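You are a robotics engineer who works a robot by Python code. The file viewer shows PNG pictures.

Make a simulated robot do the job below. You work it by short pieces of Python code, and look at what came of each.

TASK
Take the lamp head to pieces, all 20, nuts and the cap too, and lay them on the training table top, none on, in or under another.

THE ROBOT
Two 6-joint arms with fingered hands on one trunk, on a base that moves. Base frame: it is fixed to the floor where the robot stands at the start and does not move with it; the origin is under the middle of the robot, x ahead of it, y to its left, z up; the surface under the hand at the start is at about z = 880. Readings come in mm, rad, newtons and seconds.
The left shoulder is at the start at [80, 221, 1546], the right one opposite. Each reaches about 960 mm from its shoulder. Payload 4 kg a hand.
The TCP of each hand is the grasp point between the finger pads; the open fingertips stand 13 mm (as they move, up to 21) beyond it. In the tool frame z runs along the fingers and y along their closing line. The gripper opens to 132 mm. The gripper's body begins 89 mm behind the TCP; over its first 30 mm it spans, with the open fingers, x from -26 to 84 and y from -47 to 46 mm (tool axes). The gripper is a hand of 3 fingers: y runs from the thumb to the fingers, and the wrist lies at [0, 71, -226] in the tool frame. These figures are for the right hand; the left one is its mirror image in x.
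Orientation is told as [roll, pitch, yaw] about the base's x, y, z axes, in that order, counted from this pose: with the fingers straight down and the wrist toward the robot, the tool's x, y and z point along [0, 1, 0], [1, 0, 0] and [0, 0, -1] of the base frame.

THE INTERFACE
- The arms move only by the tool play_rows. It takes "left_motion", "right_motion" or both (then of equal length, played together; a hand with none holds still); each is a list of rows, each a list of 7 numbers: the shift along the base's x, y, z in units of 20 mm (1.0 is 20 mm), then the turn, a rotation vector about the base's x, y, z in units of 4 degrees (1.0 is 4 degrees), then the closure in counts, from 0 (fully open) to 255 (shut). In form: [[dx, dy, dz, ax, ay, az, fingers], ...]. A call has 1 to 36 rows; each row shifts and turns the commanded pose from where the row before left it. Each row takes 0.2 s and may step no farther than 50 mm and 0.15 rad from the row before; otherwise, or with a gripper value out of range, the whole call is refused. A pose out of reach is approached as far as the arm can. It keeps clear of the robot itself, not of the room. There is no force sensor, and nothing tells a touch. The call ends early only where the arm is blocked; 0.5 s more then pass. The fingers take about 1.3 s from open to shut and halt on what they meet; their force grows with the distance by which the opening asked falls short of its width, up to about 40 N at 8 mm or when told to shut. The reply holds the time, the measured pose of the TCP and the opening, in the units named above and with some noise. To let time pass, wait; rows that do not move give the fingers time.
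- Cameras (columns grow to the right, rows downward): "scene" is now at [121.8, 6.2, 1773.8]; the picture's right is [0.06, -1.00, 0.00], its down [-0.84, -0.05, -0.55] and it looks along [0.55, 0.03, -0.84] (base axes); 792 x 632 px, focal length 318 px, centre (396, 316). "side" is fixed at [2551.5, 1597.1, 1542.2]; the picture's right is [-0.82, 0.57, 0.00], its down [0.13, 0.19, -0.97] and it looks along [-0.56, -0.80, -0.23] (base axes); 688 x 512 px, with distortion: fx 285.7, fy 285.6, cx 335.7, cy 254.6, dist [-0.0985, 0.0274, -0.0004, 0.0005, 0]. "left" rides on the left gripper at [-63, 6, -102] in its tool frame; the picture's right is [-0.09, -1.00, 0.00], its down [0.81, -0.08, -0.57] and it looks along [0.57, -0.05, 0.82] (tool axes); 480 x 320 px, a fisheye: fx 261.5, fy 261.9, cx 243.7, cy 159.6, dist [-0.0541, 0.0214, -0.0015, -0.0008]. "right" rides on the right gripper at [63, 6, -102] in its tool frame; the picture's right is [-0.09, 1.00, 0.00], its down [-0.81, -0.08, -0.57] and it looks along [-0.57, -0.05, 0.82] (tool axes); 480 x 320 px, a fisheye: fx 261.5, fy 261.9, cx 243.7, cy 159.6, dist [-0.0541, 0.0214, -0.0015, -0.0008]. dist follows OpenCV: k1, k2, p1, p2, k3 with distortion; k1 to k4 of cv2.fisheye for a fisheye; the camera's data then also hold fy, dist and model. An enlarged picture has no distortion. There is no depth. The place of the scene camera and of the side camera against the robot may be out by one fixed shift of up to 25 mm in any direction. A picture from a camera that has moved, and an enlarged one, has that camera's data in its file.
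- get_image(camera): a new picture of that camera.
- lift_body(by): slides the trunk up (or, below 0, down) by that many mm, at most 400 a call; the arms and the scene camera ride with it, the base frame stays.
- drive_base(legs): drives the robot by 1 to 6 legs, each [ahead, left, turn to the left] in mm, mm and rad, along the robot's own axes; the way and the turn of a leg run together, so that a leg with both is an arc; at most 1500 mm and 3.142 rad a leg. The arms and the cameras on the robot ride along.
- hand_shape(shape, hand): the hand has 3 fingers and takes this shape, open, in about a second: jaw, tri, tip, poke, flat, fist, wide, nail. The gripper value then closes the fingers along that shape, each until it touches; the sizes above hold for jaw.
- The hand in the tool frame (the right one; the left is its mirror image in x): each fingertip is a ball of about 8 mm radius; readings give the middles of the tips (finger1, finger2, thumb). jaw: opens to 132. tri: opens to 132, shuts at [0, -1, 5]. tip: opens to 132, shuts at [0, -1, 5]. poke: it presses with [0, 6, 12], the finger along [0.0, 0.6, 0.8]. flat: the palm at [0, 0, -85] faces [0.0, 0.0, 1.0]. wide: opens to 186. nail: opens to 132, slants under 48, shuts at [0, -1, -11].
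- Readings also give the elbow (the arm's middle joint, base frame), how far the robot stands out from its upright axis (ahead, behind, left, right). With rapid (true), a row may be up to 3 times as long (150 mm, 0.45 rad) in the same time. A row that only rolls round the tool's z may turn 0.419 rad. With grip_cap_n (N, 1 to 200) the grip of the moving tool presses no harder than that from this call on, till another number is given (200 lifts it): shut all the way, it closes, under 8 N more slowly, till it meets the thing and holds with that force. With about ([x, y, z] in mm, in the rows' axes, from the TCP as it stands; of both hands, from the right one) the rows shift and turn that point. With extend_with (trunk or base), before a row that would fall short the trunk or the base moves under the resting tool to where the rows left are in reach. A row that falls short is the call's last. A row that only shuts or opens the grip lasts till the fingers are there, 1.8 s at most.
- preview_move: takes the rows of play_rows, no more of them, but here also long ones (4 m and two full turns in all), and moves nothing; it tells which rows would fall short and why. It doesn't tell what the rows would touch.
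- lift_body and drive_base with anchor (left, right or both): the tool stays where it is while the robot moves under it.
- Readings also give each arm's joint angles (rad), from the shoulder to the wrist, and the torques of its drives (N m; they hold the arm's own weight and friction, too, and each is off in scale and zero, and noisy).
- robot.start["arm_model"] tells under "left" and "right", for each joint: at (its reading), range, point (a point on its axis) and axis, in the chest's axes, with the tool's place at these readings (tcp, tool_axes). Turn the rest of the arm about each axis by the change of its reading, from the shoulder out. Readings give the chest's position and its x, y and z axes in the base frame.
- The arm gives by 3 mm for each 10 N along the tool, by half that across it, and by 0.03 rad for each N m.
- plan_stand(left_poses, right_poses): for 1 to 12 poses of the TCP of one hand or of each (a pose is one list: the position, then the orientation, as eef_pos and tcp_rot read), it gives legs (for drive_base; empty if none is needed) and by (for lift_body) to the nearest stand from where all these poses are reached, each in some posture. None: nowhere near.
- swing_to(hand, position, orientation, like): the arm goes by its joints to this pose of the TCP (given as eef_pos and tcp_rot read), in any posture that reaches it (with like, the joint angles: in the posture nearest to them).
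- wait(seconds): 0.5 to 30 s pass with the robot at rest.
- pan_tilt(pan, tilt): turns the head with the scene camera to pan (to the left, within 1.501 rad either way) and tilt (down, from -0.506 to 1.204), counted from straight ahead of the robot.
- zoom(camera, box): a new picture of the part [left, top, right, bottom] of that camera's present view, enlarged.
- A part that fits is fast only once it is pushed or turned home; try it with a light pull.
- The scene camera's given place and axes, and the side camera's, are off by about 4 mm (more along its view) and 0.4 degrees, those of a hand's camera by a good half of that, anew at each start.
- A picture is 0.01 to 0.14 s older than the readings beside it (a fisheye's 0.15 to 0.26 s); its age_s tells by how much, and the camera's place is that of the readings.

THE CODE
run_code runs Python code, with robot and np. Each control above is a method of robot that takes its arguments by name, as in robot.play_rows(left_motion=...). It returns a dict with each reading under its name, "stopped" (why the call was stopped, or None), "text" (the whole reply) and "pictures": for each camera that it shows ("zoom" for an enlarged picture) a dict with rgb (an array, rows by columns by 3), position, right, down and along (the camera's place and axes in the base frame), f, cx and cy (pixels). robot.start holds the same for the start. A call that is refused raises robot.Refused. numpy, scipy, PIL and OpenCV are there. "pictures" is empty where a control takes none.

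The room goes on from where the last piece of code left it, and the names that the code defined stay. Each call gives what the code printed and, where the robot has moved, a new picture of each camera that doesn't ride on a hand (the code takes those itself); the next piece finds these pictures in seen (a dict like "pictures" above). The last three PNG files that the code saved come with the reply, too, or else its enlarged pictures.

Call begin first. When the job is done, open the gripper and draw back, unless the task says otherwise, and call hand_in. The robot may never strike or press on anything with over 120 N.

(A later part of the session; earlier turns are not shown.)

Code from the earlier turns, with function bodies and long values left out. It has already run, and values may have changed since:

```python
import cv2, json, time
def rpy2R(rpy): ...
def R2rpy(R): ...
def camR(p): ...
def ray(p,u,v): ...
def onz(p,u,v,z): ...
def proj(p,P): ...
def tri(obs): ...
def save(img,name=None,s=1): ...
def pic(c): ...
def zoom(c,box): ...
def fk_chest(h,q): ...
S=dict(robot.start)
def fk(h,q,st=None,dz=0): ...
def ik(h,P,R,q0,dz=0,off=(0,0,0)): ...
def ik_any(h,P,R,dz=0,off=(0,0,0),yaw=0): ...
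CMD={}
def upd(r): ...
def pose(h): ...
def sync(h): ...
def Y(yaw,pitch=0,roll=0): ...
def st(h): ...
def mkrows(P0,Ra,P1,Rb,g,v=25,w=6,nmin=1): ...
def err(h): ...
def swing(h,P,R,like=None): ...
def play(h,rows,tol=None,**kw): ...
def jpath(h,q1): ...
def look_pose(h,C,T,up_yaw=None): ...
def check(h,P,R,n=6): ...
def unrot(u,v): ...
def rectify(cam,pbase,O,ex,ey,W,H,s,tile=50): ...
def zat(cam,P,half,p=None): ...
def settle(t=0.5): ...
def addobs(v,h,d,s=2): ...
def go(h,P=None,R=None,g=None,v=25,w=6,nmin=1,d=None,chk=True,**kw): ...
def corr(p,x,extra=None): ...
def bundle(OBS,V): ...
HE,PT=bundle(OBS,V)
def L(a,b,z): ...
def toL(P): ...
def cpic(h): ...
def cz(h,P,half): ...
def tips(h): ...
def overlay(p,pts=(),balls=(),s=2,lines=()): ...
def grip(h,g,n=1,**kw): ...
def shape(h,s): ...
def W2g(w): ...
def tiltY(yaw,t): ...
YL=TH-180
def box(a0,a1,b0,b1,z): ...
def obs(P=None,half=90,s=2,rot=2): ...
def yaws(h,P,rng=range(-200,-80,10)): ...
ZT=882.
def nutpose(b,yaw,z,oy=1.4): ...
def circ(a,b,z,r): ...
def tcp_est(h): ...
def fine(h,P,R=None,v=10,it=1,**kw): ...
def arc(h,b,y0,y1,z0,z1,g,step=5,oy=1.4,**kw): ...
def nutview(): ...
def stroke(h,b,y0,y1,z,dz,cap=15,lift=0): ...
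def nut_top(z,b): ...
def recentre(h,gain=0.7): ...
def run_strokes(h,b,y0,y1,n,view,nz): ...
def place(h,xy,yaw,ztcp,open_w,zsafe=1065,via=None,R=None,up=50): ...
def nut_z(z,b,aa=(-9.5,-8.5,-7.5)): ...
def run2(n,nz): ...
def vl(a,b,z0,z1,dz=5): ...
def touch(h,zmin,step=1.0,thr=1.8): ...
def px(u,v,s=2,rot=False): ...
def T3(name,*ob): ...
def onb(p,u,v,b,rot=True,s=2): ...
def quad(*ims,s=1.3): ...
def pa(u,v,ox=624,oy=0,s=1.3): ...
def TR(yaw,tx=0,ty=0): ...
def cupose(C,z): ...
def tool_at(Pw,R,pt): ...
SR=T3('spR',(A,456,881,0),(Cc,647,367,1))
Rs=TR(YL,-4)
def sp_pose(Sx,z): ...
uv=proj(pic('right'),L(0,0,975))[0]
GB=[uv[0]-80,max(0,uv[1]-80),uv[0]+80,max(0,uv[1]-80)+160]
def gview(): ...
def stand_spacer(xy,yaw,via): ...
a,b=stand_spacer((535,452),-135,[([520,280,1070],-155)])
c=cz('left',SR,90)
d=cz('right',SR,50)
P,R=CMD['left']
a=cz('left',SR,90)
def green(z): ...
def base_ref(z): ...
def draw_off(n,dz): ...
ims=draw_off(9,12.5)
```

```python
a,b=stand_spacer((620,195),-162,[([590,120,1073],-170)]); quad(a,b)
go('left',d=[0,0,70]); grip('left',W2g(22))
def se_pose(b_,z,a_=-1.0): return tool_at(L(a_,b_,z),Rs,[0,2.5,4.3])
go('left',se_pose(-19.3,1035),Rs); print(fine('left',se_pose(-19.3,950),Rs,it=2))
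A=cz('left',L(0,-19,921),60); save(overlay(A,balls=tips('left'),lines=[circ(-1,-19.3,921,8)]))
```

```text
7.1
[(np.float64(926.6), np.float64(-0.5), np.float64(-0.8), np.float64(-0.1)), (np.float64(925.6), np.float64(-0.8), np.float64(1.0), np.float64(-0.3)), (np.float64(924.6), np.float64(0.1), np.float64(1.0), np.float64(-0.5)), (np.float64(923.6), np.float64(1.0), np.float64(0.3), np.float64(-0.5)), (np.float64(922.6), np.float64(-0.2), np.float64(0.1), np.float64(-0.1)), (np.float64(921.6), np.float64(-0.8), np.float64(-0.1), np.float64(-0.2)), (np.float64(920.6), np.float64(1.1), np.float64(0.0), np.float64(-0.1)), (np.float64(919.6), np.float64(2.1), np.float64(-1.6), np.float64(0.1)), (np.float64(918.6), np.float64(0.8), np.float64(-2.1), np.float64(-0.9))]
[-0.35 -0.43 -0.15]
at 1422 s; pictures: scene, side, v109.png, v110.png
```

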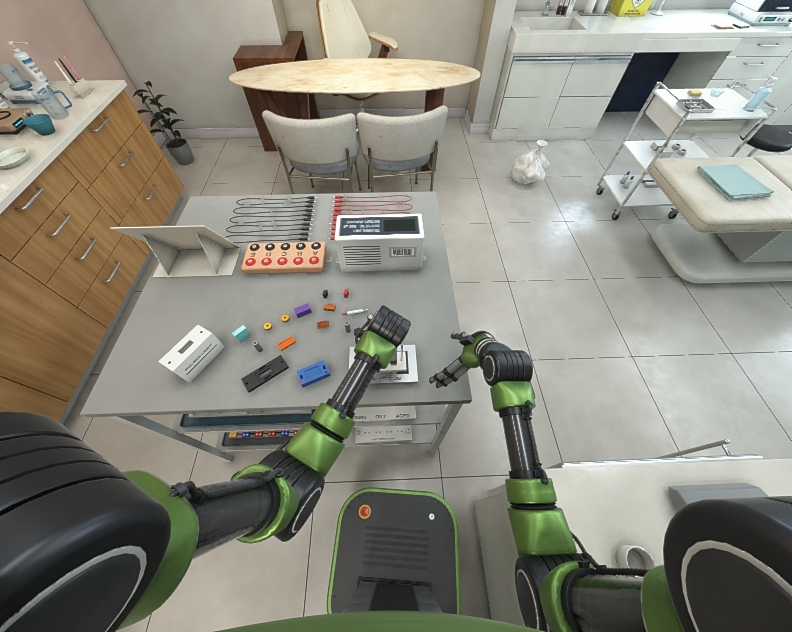

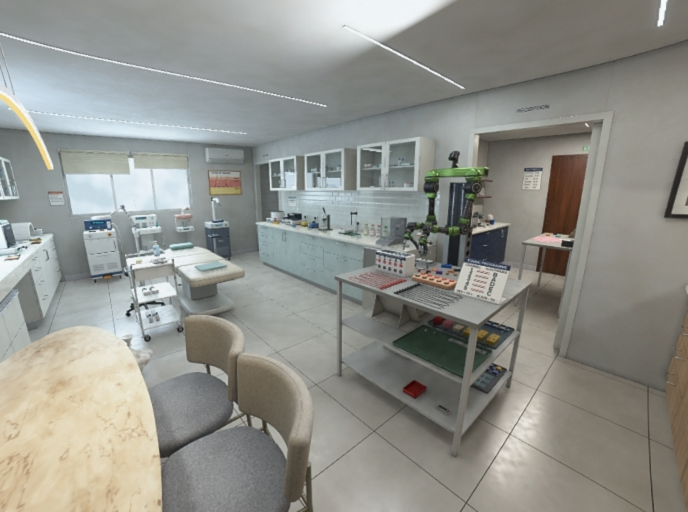

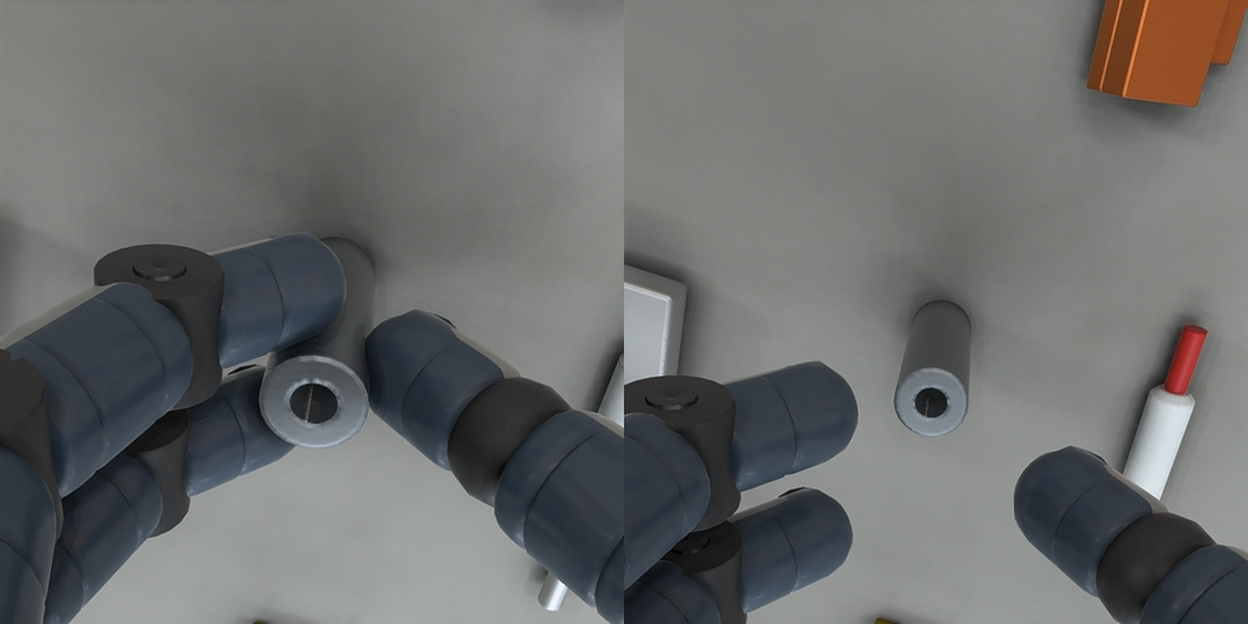

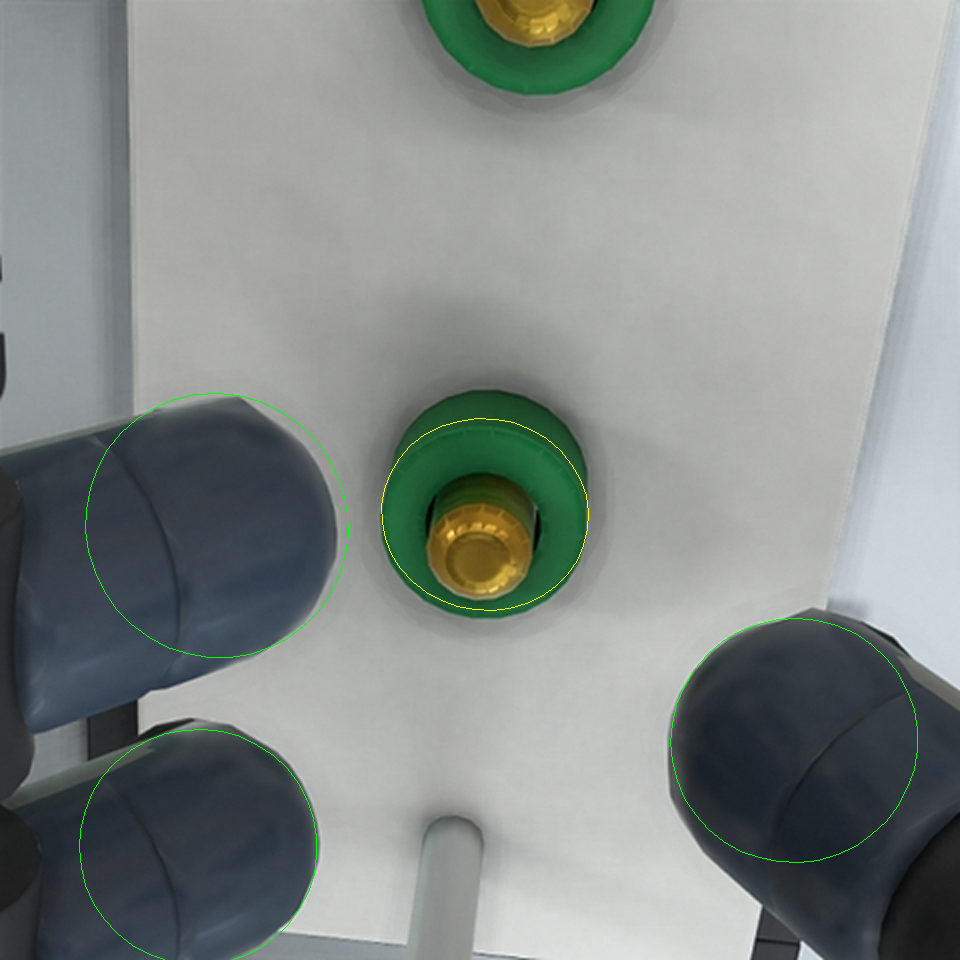

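```python
go('left',se_pose(-20,927),v=4); settle(); print(recentre('left',0.6))
a=cz('right',L(0,30,1020),40); b=cz('right',L(0,-20,922),30); quad(a,b)
```

```text
[-0.97  0.51  0.75]
at 1425 s; pictures: scene, side, v111.png
```

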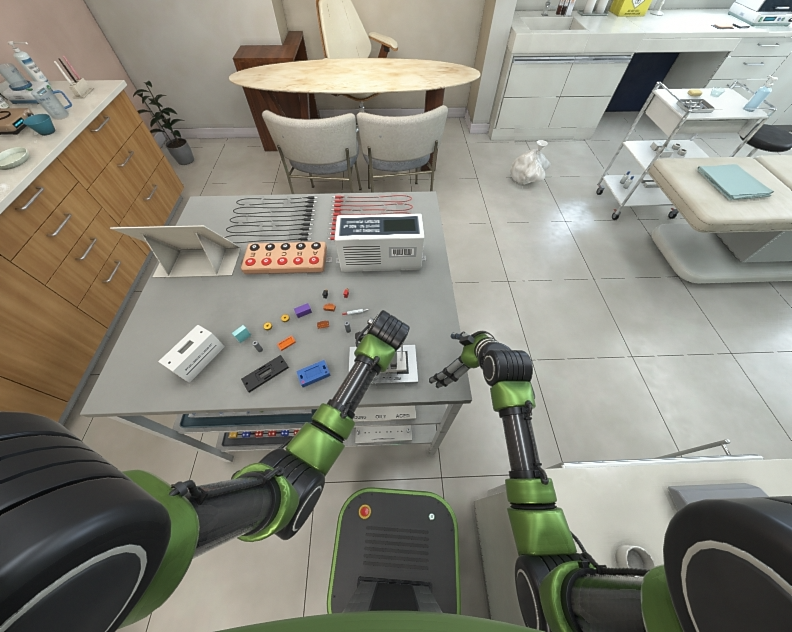

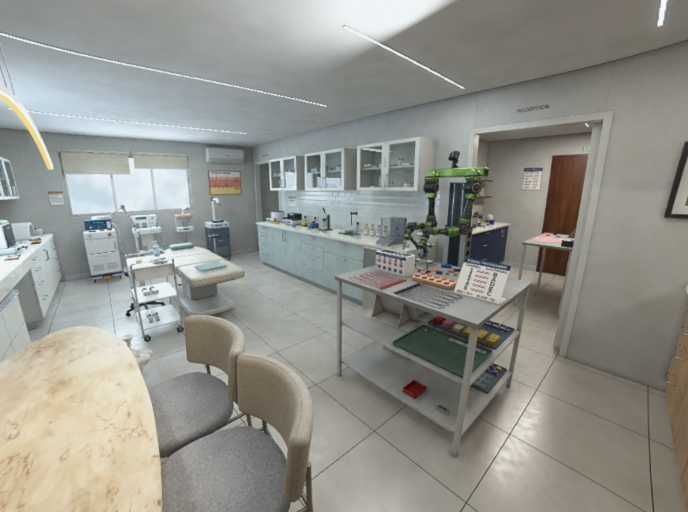

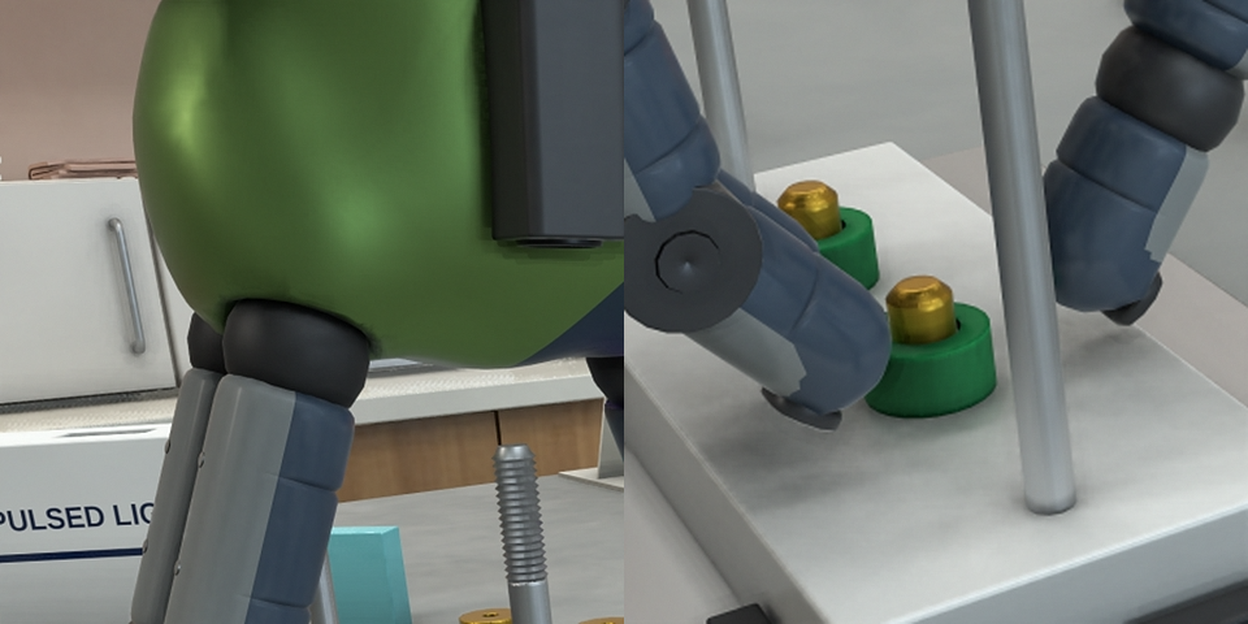

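```python
touch('left',se_pose(-20,921.4)[2]); print(tips('left')[:,2],CMD['left'][0])
grip('left',255,grip_cap_n=6); settle(); print(S['left_width'],S['left_fingertips'],err('left'))
a=cz('left',L(0,-20,921),70); c=cz('right',L(0,-20,922),30)
go('left',d=[0,0,6],v=1.5); settle(); print(S['left_width'],S['left_fingertips'],err('left'))
b=cz('left',L(0,-20,921),70); d=cz('right',L(0,-20,922),30); quad(a,b,c,d)
```

```text
[(np.float64(930.1), np.float64(-0.8), np.float64(0.1), np.float64(-0.7)), (np.float64(929.1), np.float64(-0.8), np.float64(-0.4), np.float64(-0.6)), (np.float64(928.1), np.float64(0.5), np.float64(0.2), np.float64(-0.4)), (np.float64(927.1), np.float64(0.8), np.float64(-0.2), np.float64(-0.6)), (np.float64(926.1), np.float64(1.7), np.float64(-1.4), np.float64(-0.3))]
[923.88 925.18 921.88] [512.15  53.19 926.12]
3.5 [[-12.3, 9.7, 5.2], [12.1, 6.9, 5.5], [-0.7, -11.4, 4.0]] (array([1.35, 0.61, 1.58]), array([-0.37,  0.26, -0.16]))
1.4 [[-12.7, 7.8, 5.0], [11.9, 4.0, 5.3], [-0.6, -8.7, 3.7]] (array([ 1.05, -0.79, -1.22]), array([-0.38,  0.32, -0.1 ]))
at 1432 s; pictures: scene, side, v112.png
```

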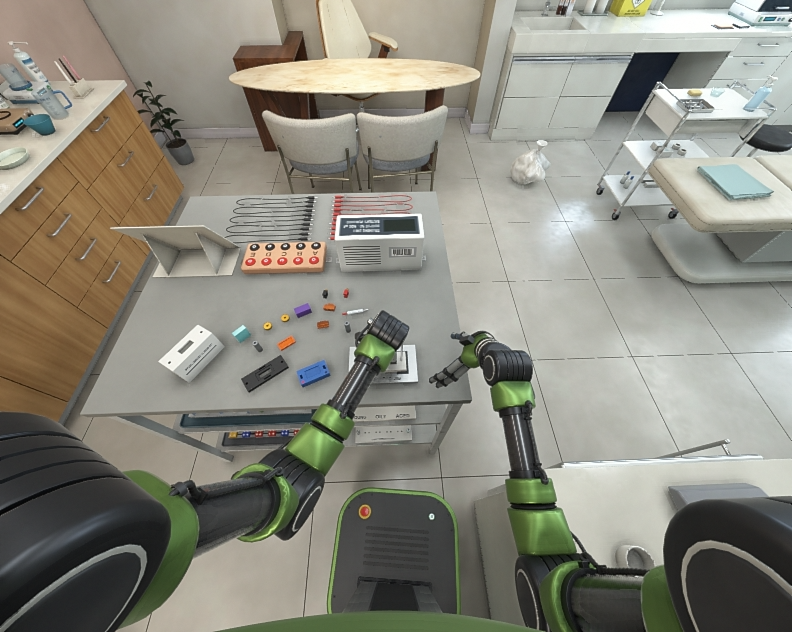

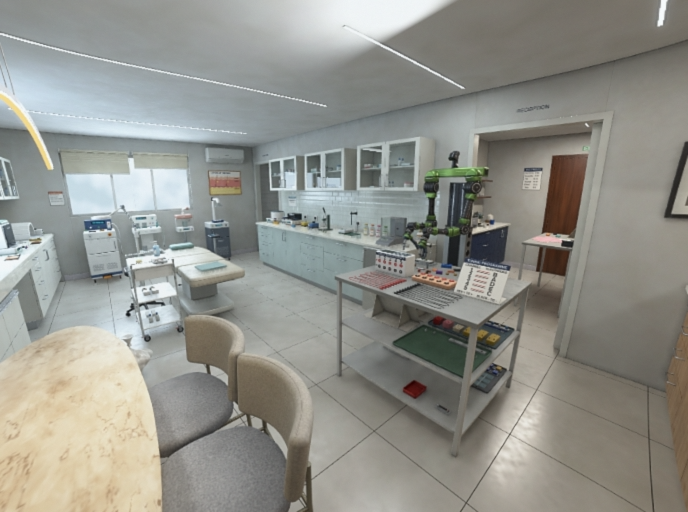

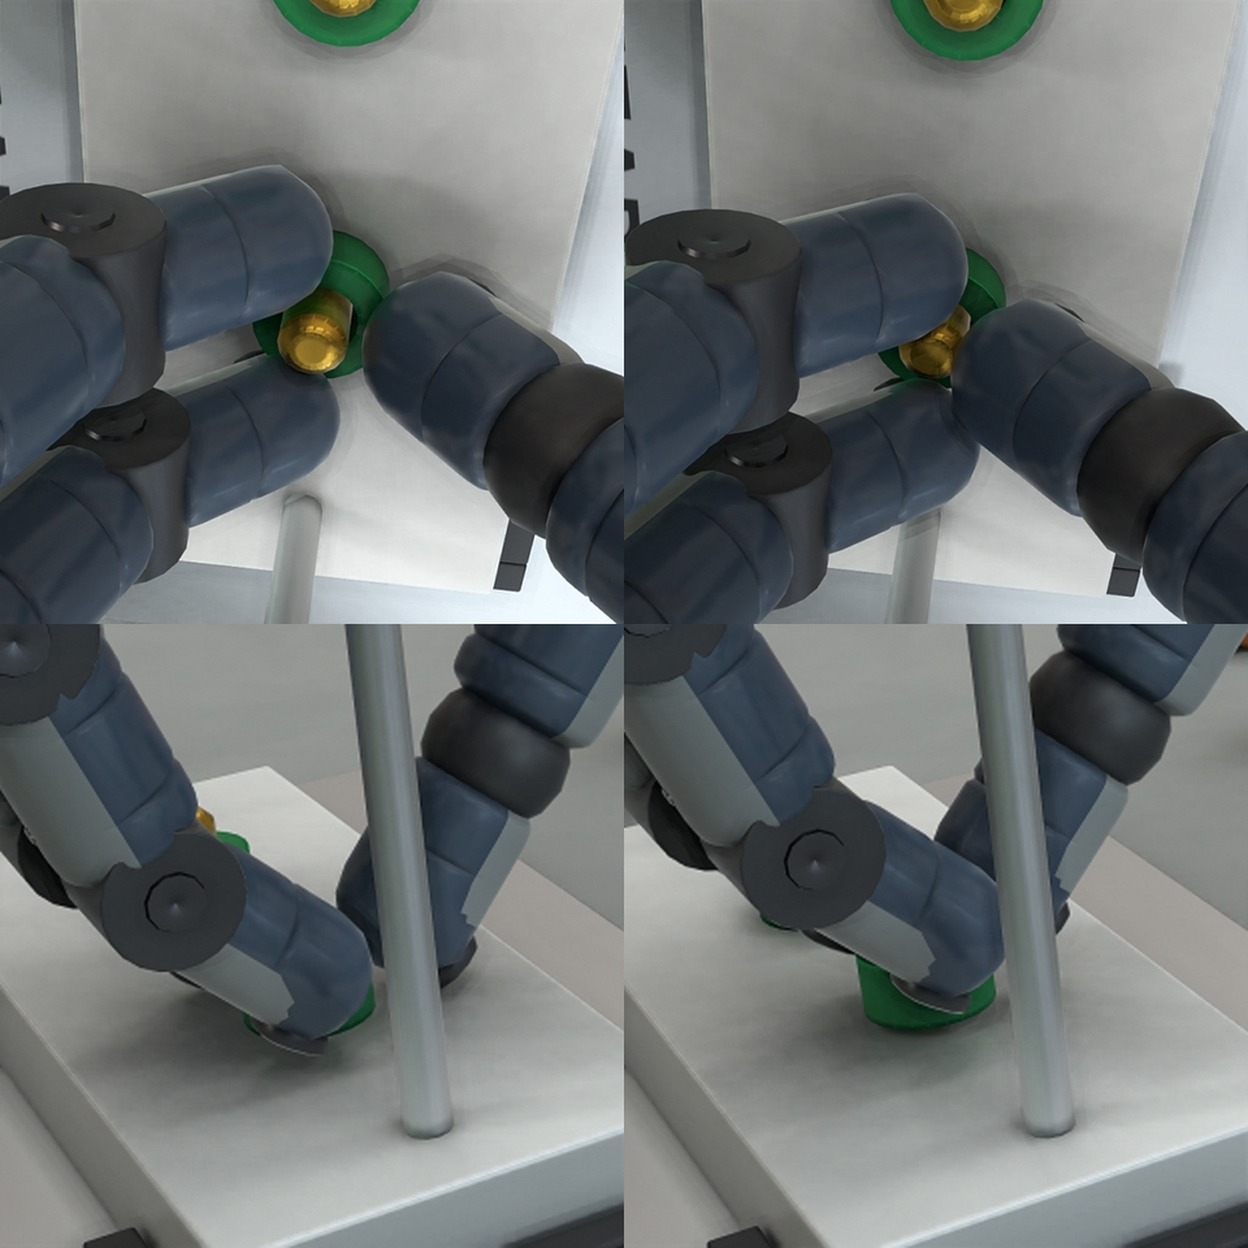

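```python
def circum(h='left'):
    t=np.array(S[h+'_fingertips'])[:,:2]; A_=2*(t[:2]-t[2]); b_=(t[:2]**2).sum(1)-(t[2]**2).sum(); c=np.linalg.solve(A_,b_); return c,round(float(np.linalg.norm(t[0]-c)),1)
grip('left',W2g(17)); Rs2=TR(YL,-1)
P=tool_at(L(-0.6,-19.6,926),Rs2,[0,2.3,4.5]); go('left',P,Rs2); settle(); print(recentre('left',0.6))
touch('left',P[2]-6,thr=2.5); print(tips('left')[:,2],CMD['left'][0])
c=cz('right',L(0,-20,922),30)
grip('left',255,grip_cap_n=5); print(S['left_width'],S['left_fingertips'],err('left'),circum())
a=cz('left',L(0,-20,921),70)
go('left',d=[0,0,8],v=8); print(S['left_width'],S['left_fingertips'],err('left'),circum())
b=cz('left',L(0,-20,921),70); d=cz('right',L(0,-20,922),30); quad(a,b,c,d)
```

```text
[ 1.08  1.18 -1.7 ]
[(np.float64(929.5), np.float64(0.3), np.float64(0.8), np.float64(-0.4)), (np.float64(928.5), np.float64(-0.7), np.float64(0.5), np.float64(0.0)), (np.float64(927.5), np.float64(0.2), np.float64(-1.1), np.float64(-0.2)), (np.float64(926.5), np.float64(0.2), np.float64(-0.9), np.float64(-0.2)), (np.float64(925.5), np.float64(-0.4), np.float64(-2.2), np.float64(-0.5)), (np.float64(924.5), np.float64(0.8), np.float64(-1.6), np.float64(-1.5))]
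[920.46 921.67 921.13] [512.1   53.59 924.46]
5.7 [[-11.8, 12.4, 4.8], [12.0, 10.7, 6.1], [-0.1, -10.8, 3.9]] (array([ 2.6 , -0.69,  0.44]), array([-0.06,  0.03, -0.12])) (array([-0.47,  3.56]), 14.4)
3.2 [[-12.0, 8.1, 4.0], [11.6, 7.2, 5.0], [-0.2, -8.1, 3.0]] (array([ 0.2 ,  1.21, -0.06]), array([ 0.04,  0.15, -0.12])) (array([-0.33,  4.2 ]), 12.3)
at 1441 s; pictures: scene, side, v113.png
```

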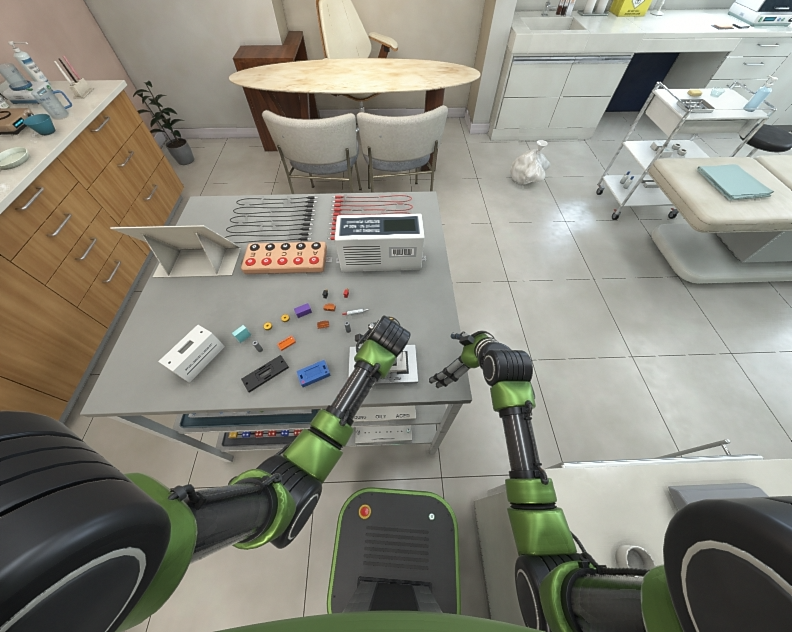

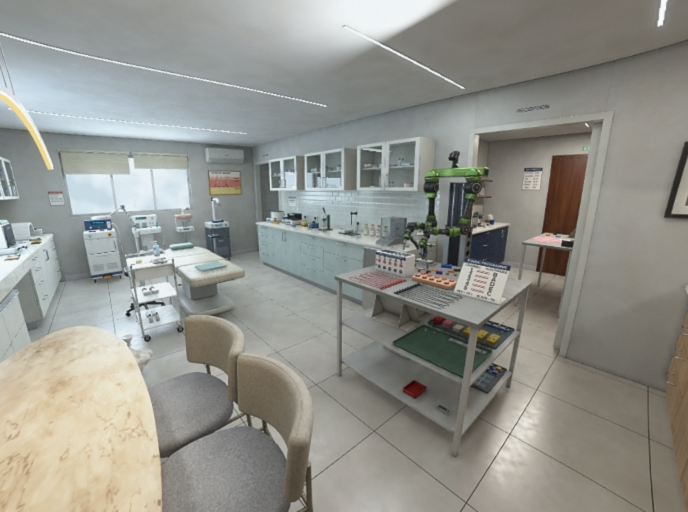

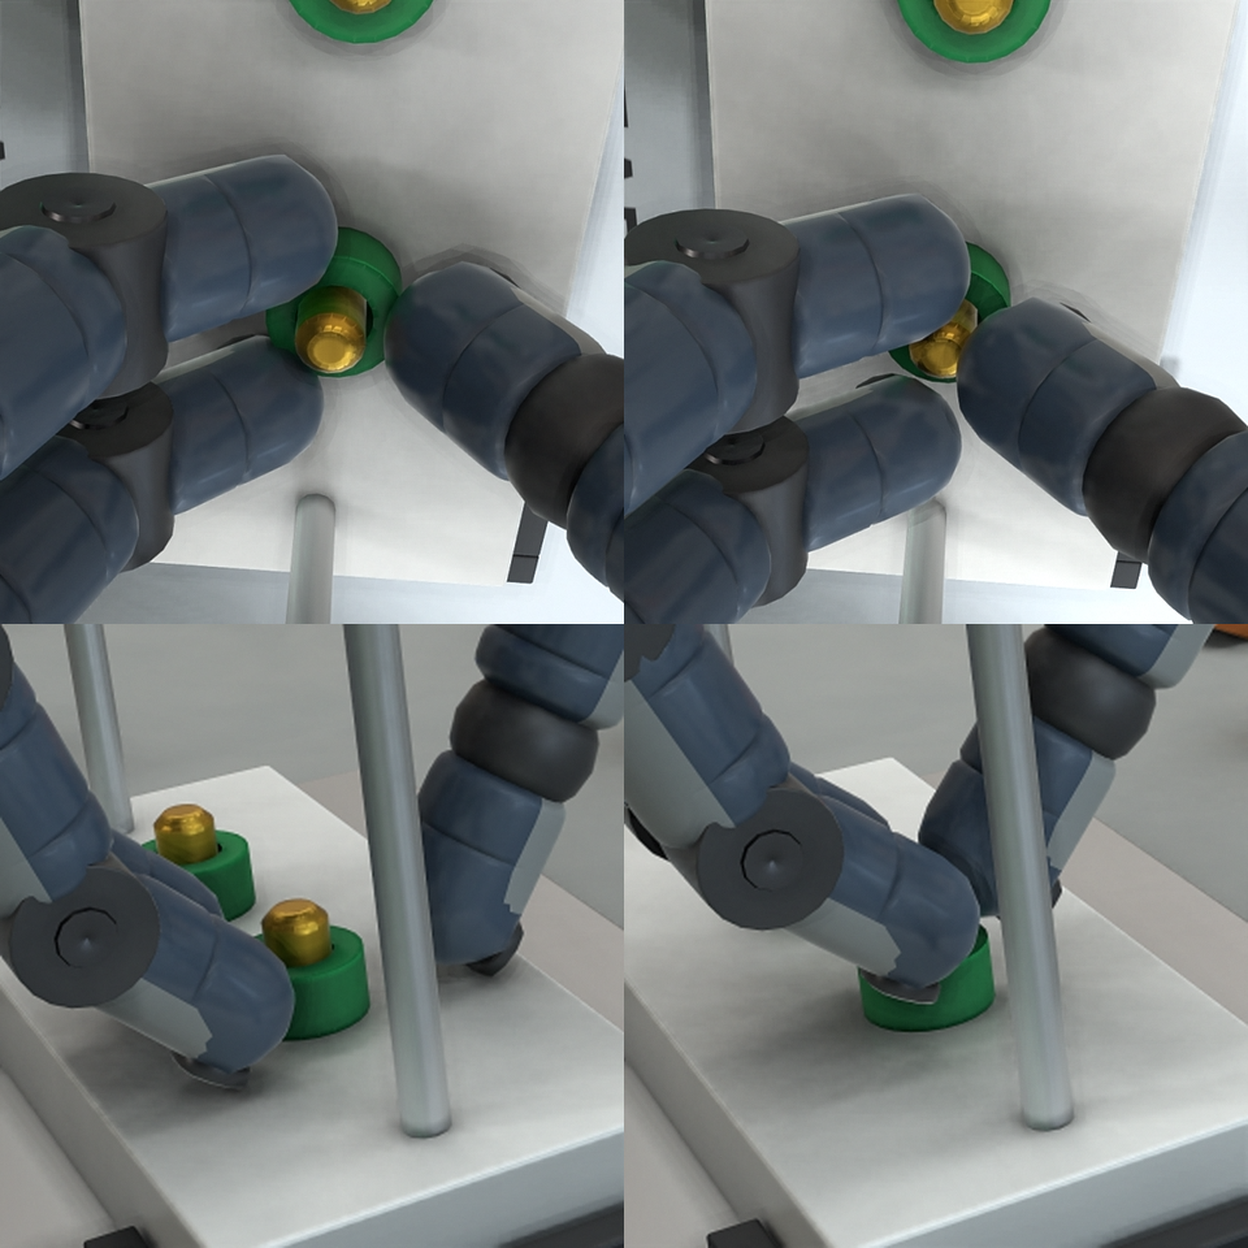

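```python
import inspect
st('left'); st('right')
```

```text
left pos [512.3  54.8 932.4] rpy [  -0.06   -1.15 -174.52] w 3.2 q [-0.44  0.06  0.    1.59 -0.38 -1.07 -2.52] t 1440.9
right pos [ 493.  -100.   985.4] rpy [-33.06  -0.11 159.97] w 132.0 q [-0.1  -0.21  0.    1.91  0.13 -0.83 -2.52] t 1440.9
at 1441 s; pictures: none, as the robot has not moved
```

```python
print(grip('left',W2g(22)))
settle(0.5)
go('left',d=[0,0,12],v=6)
z=obs(L(0,0,925),70)
save(pic('left'),s=2)
save(cz('scene',L(0,0,920),110) if False else zat('scene',L(0,0,920),110),s=1)
st('left')
```

```text
22.3
left pos [513.9  54.4 943.8] rpy [   0.06   -1.15 -174.52] w 22.2 q [-0.44  0.06  0.    1.62 -0.37 -1.1  -2.53] t 1443.1
at 1443 s; pictures: scene, side, v114.png, v115.png, v116.png
```

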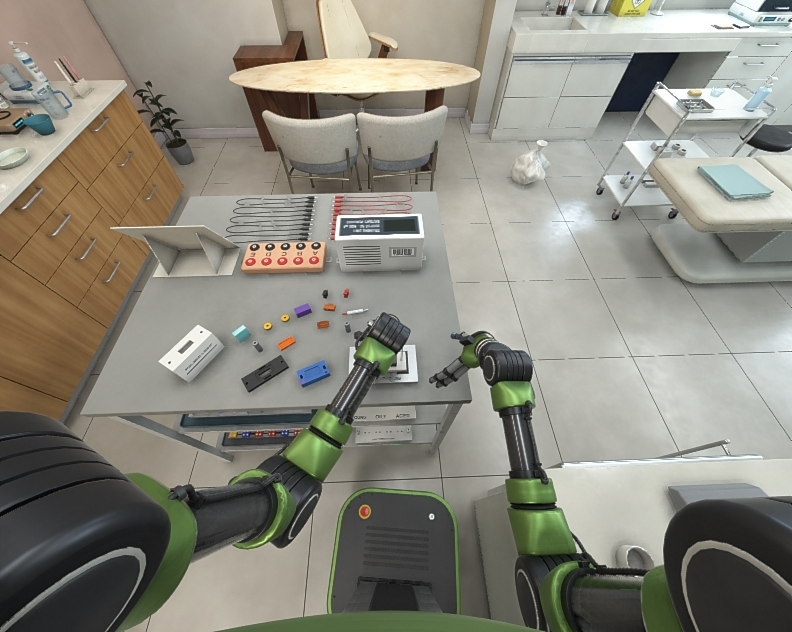

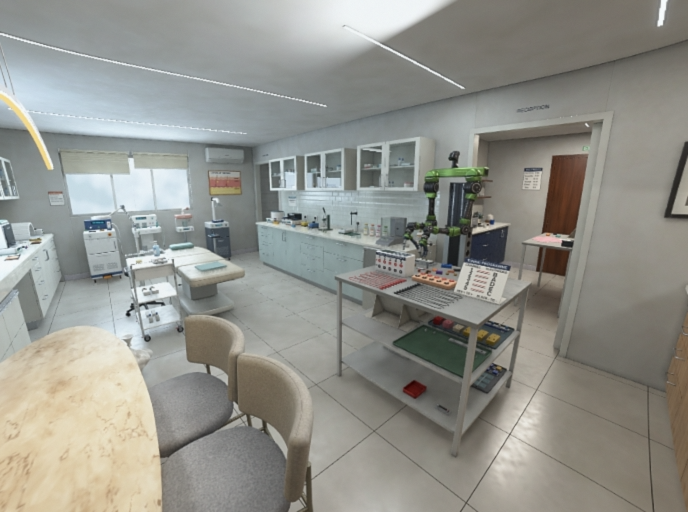

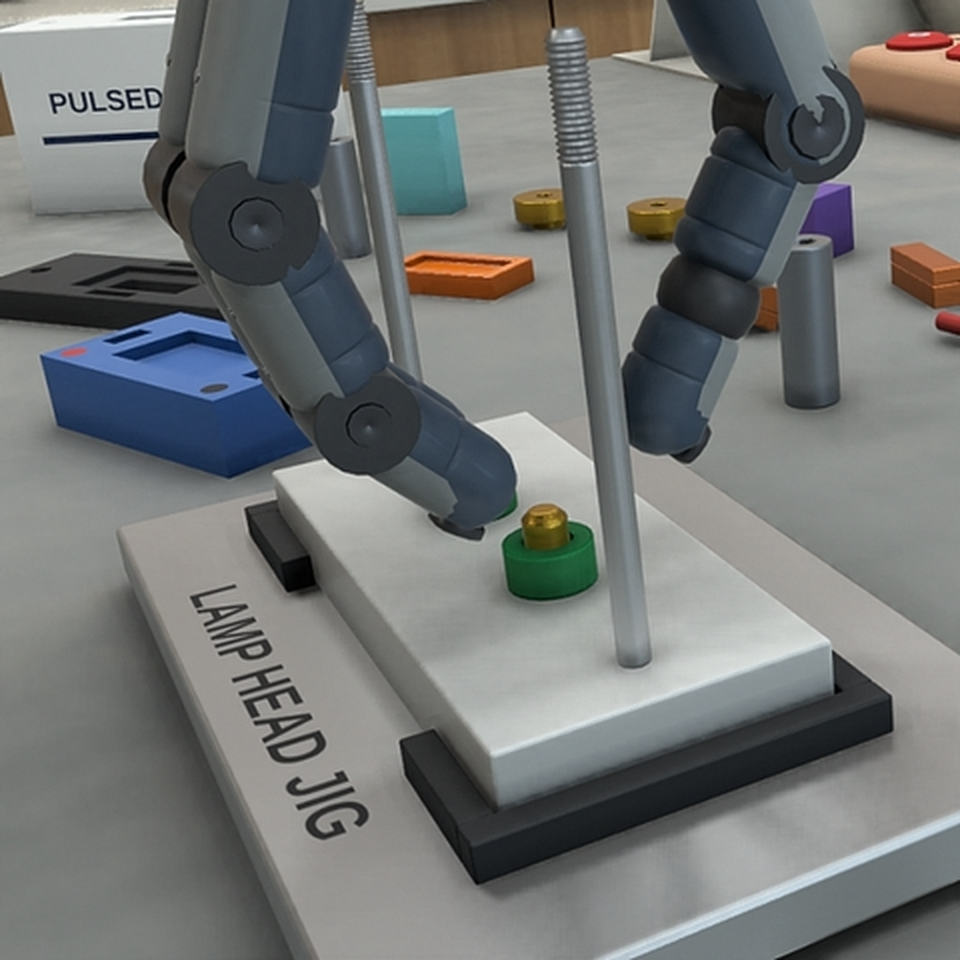

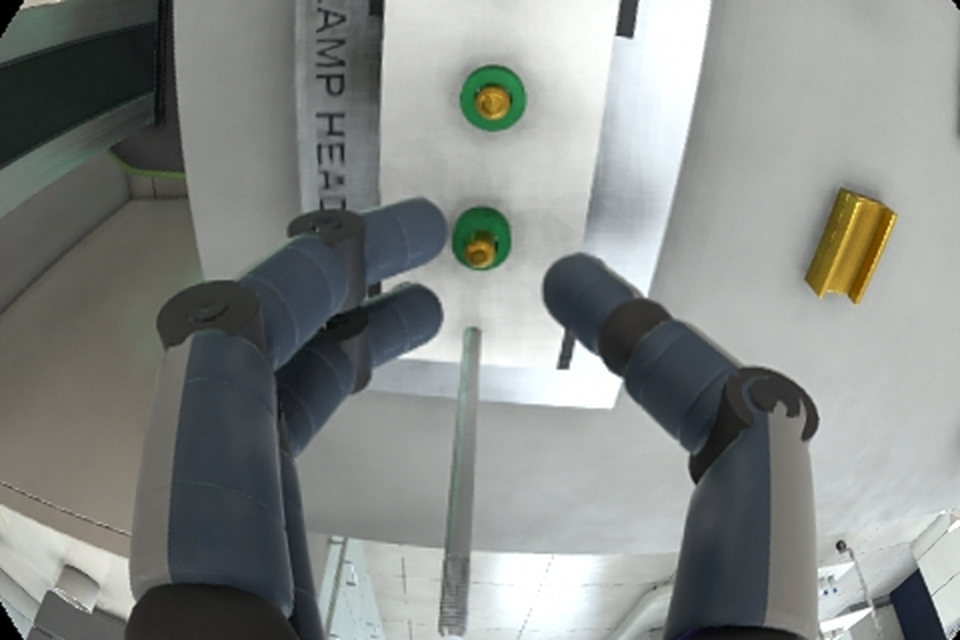

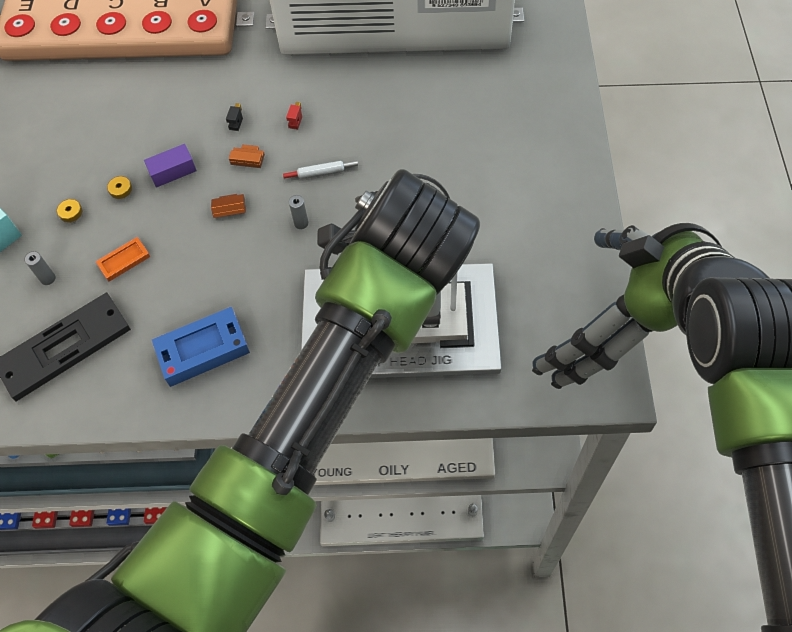

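```python
go('left',[513,54,1045],Y(YL),v=15)
for s_ in ['tip','tri','nail']:
    shape('left',s_)
    for w in [40,26,14]:
        grip('left',W2g(w),grip_cap_n=5); settle(0.5)
        print(s_,w,S['left_width'],np.round(S['left_fingertips'],1).tolist())
    if s_!='tri': save(pic('left'),s=2)
z=cz('right',pose('left')[0]+[0,0,15],50); save(np.rot90(z['rgb'],2),s=2)
st('left')
```

```text
tip 40 38.1 [[-12.1, 27.9, 6.0], [11.3, 28.3, 5.7], [0.4, -29.4, 4.3]]
tip 26 25.2 [[-12.1, 21.3, 5.3], [11.5, 21.4, 4.9], [0.0, -21.7, 4.0]]
tip 14 14.4 [[-11.6, 15.7, 5.2], [11.5, 14.6, 5.1], [1.3, -16.1, 3.4]]
tri 40 40.1 [[-12.1, 28.3, 5.2], [12.2, 28.0, 5.7], [0.2, -28.7, 4.5]]
tri 26 26.6 [[-11.7, 20.3, 4.9], [11.9, 20.9, 4.8], [0.3, -22.7, 4.7]]
tri 14 13.2 [[-12.1, 15.5, 5.1], [12.9, 15.5, 5.4], [-0.4, -16.1, 3.6]]
nail 40 39.9 [[-12.6, 28.1, -11.9], [11.9, 27.9, -10.7], [0.2, -29.2, -12.1]]
nail 26 26.6 [[-12.8, 19.9, -10.2], [11.6, 20.8, -11.3], [-0.1, -22.5, -12.0]]
nail 14 13.5 [[-12.5, 15.1, -11.0], [11.3, 14.3, -11.3], [-0.6, -16.0, -10.7]]
left pos [ 514.6   54.1 1045.5] rpy [   0.     -0.17 -174.52] w 13.5 q [-0.45  0.09  0.    1.88 -0.35 -1.36 -2.63] t 1465.9
at 1466 s; pictures: scene, side, v117.png, v118.png, v119.png
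```

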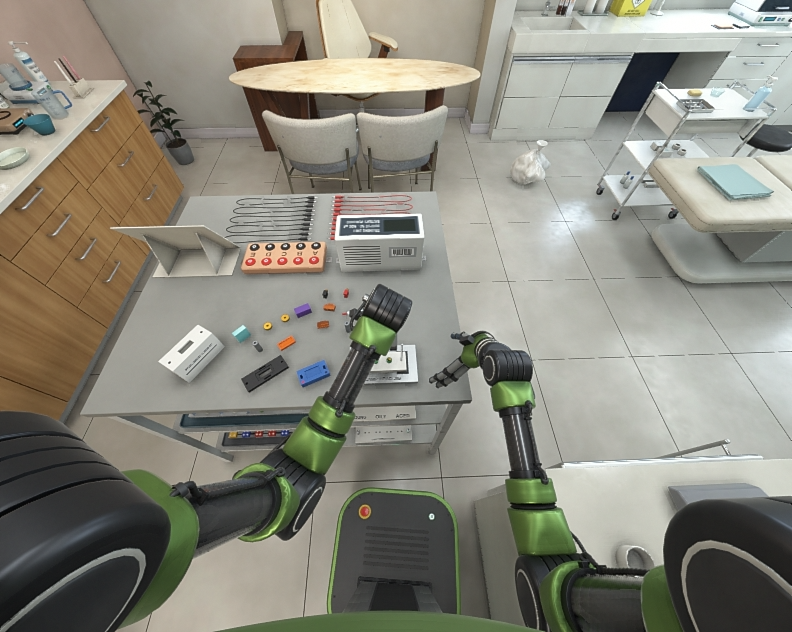

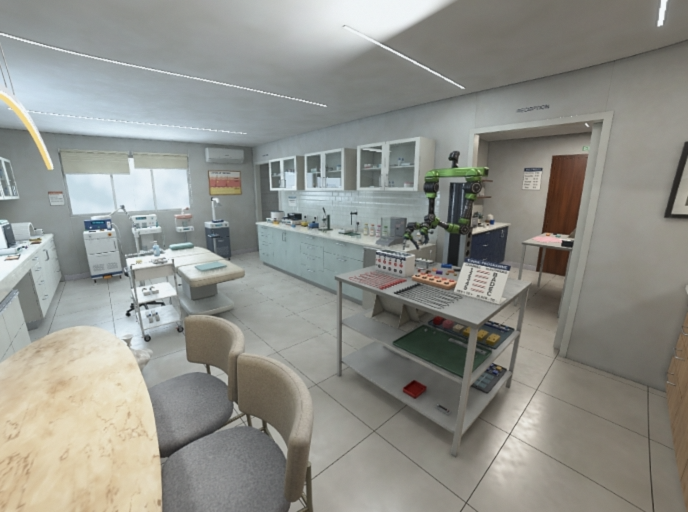

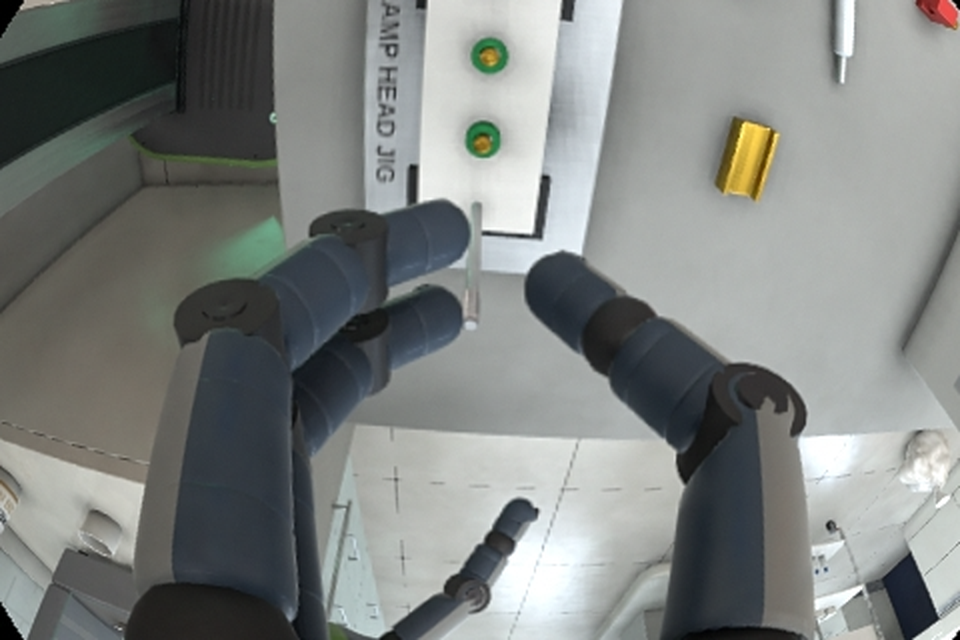

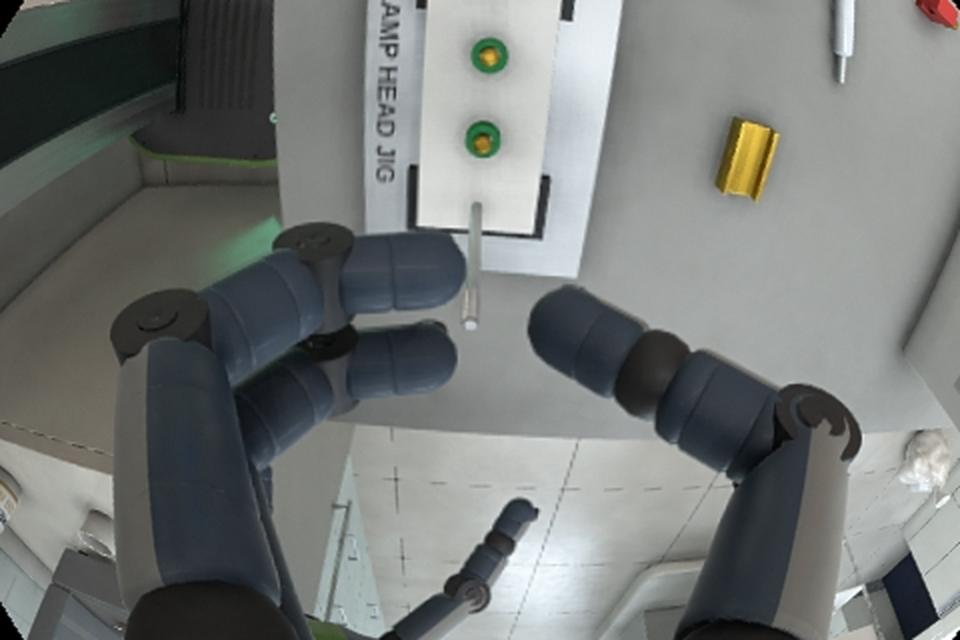

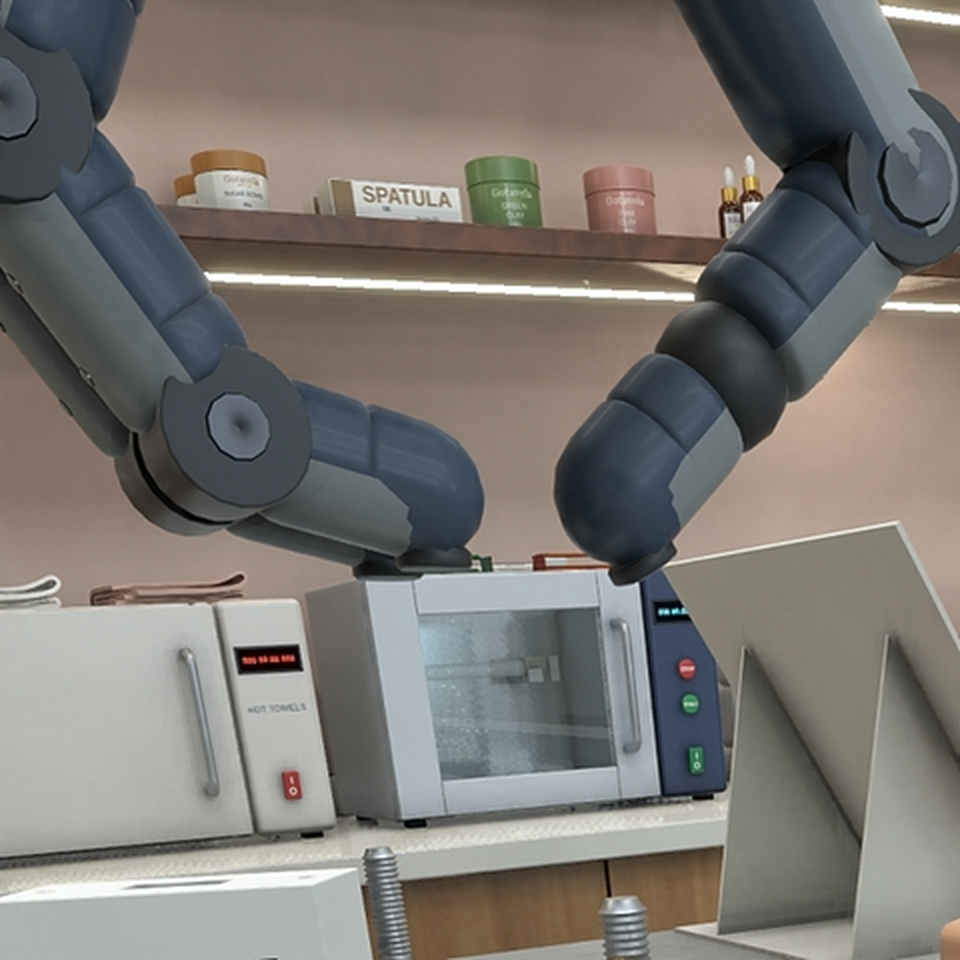

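```python
shape('left','jaw')
grip('left',W2g(60))
go('right',[490,-130,1080],v=20)
go('left',[520,80,1050],Y(-100),v=20)
settle()
P,R=pose('left')
z=cz('right',P+R@[-40,0,-100],75)
# grid in the tool's x-z plane through y=6
lines=[[P+R@[x,6,zz] for zz in (-140,-70)] for x in (-84,-55,-26,26)]+[[P+R@[x,6,zz] for x in (-100,40)] for zz in (-89,-100,-110)]
save(np.rot90(overlay(z,lines=lines),2))
print(z['position'],P)
```

```text
[ 453.52 -232.51 1129.89] [ 520.8   79.7 1050. ]
at 1474 s; pictures: scene, side, v120.png
```

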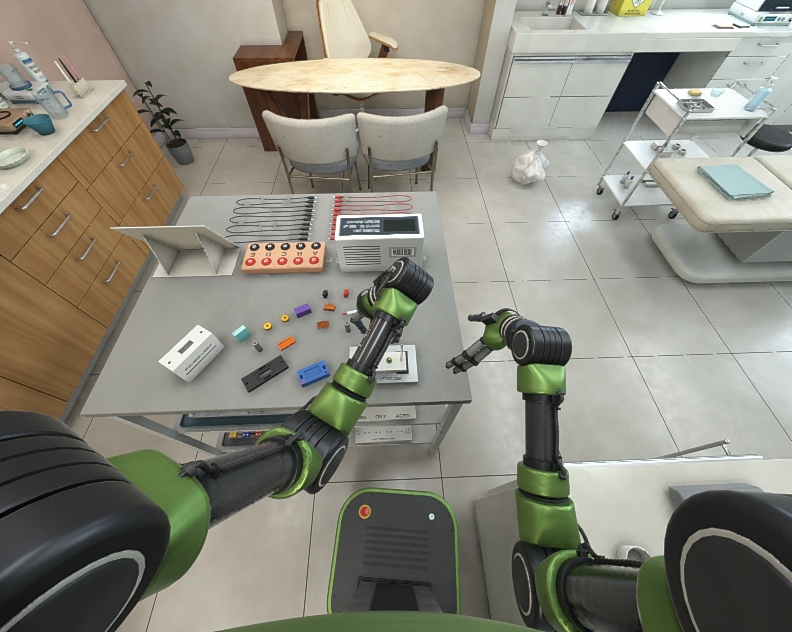

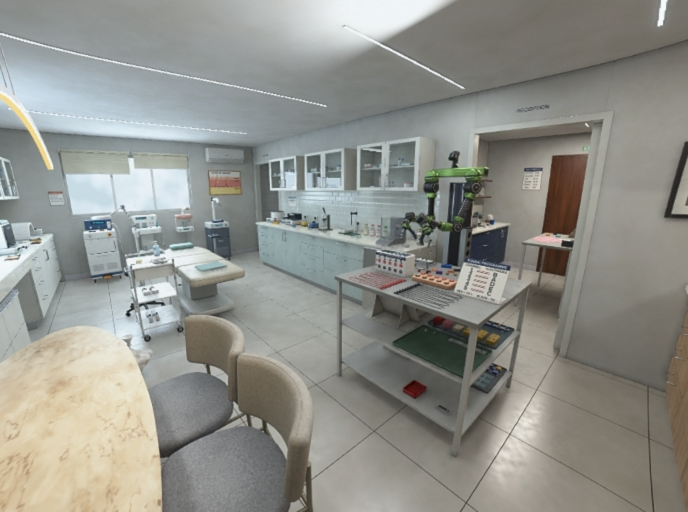

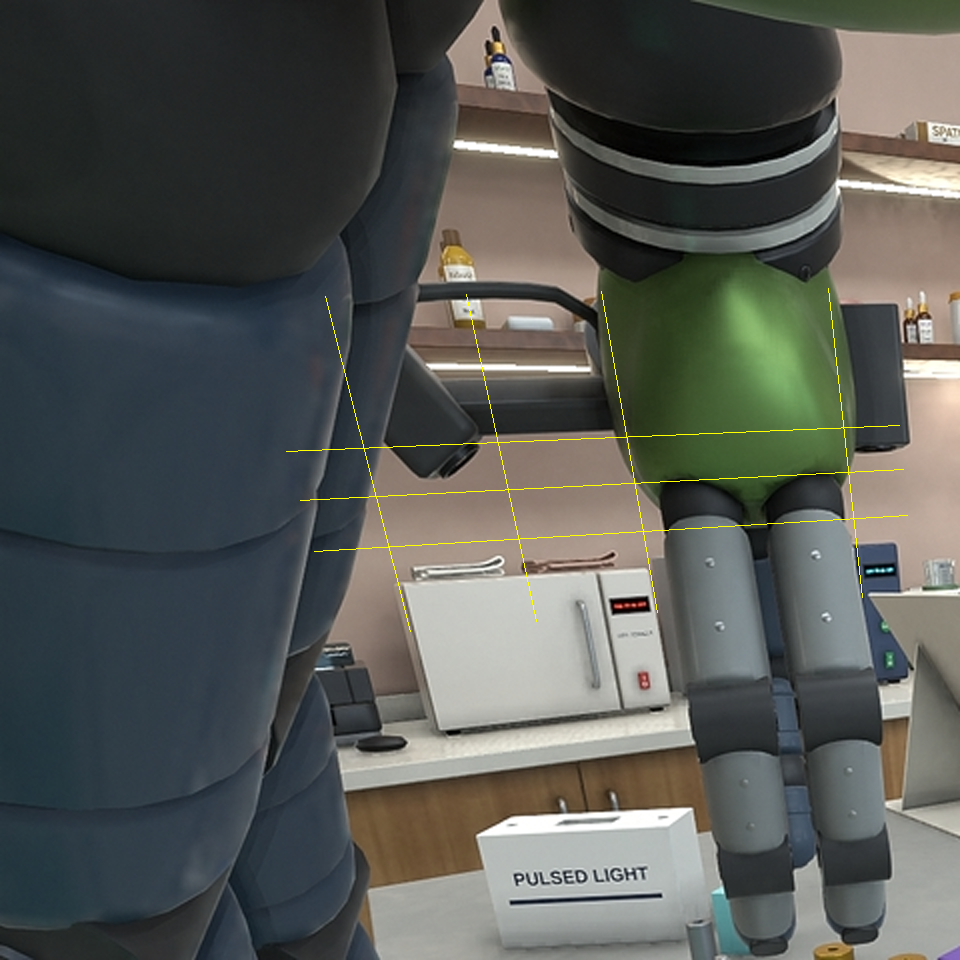

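```python
for P_ in [(635,-55,898),(635,-80,908),(625,-60,898),(635,-55,960),(615,-85,900)]:
    print(P_,yaws('left',P_,range(-220,-80,5)))
Rb=TR(YL,-1.5)
go('left',L(-1,6,1040),Rb,g=W2g(80),v=20)
go('right',[490,-110,1000],v=20)
fine('left',L(-1,6,975),Rb,v=15)
z=cz('left',L(0,0,912),80)
ov=[[L(a-1,b+.5,912.5) for a,b in [(-29,-68),(29,-68),(29,68),(-29,68),(-29,-68)]]]
save(overlay(z,pts=[L(-.6,-19.6,927),L(-.8,20.5,927)],lines=ov))
obs(L(0,0,975),100)
print(tips('left'))
```

```text
(635, -55, 898) (-200, -155)
(635, -80, 908) (-200, -160)
(625, -60, 898) (-200, -150)
(635, -55, 960) (-195, -120)
(615, -85, 900) (-200, -150)
[[457.98  84.94 971.41]
 [459.41  61.17 971.78]
 [555.39  82.91 970.21]]
at 1482 s; pictures: scene, side, v121.png, v122.png
```

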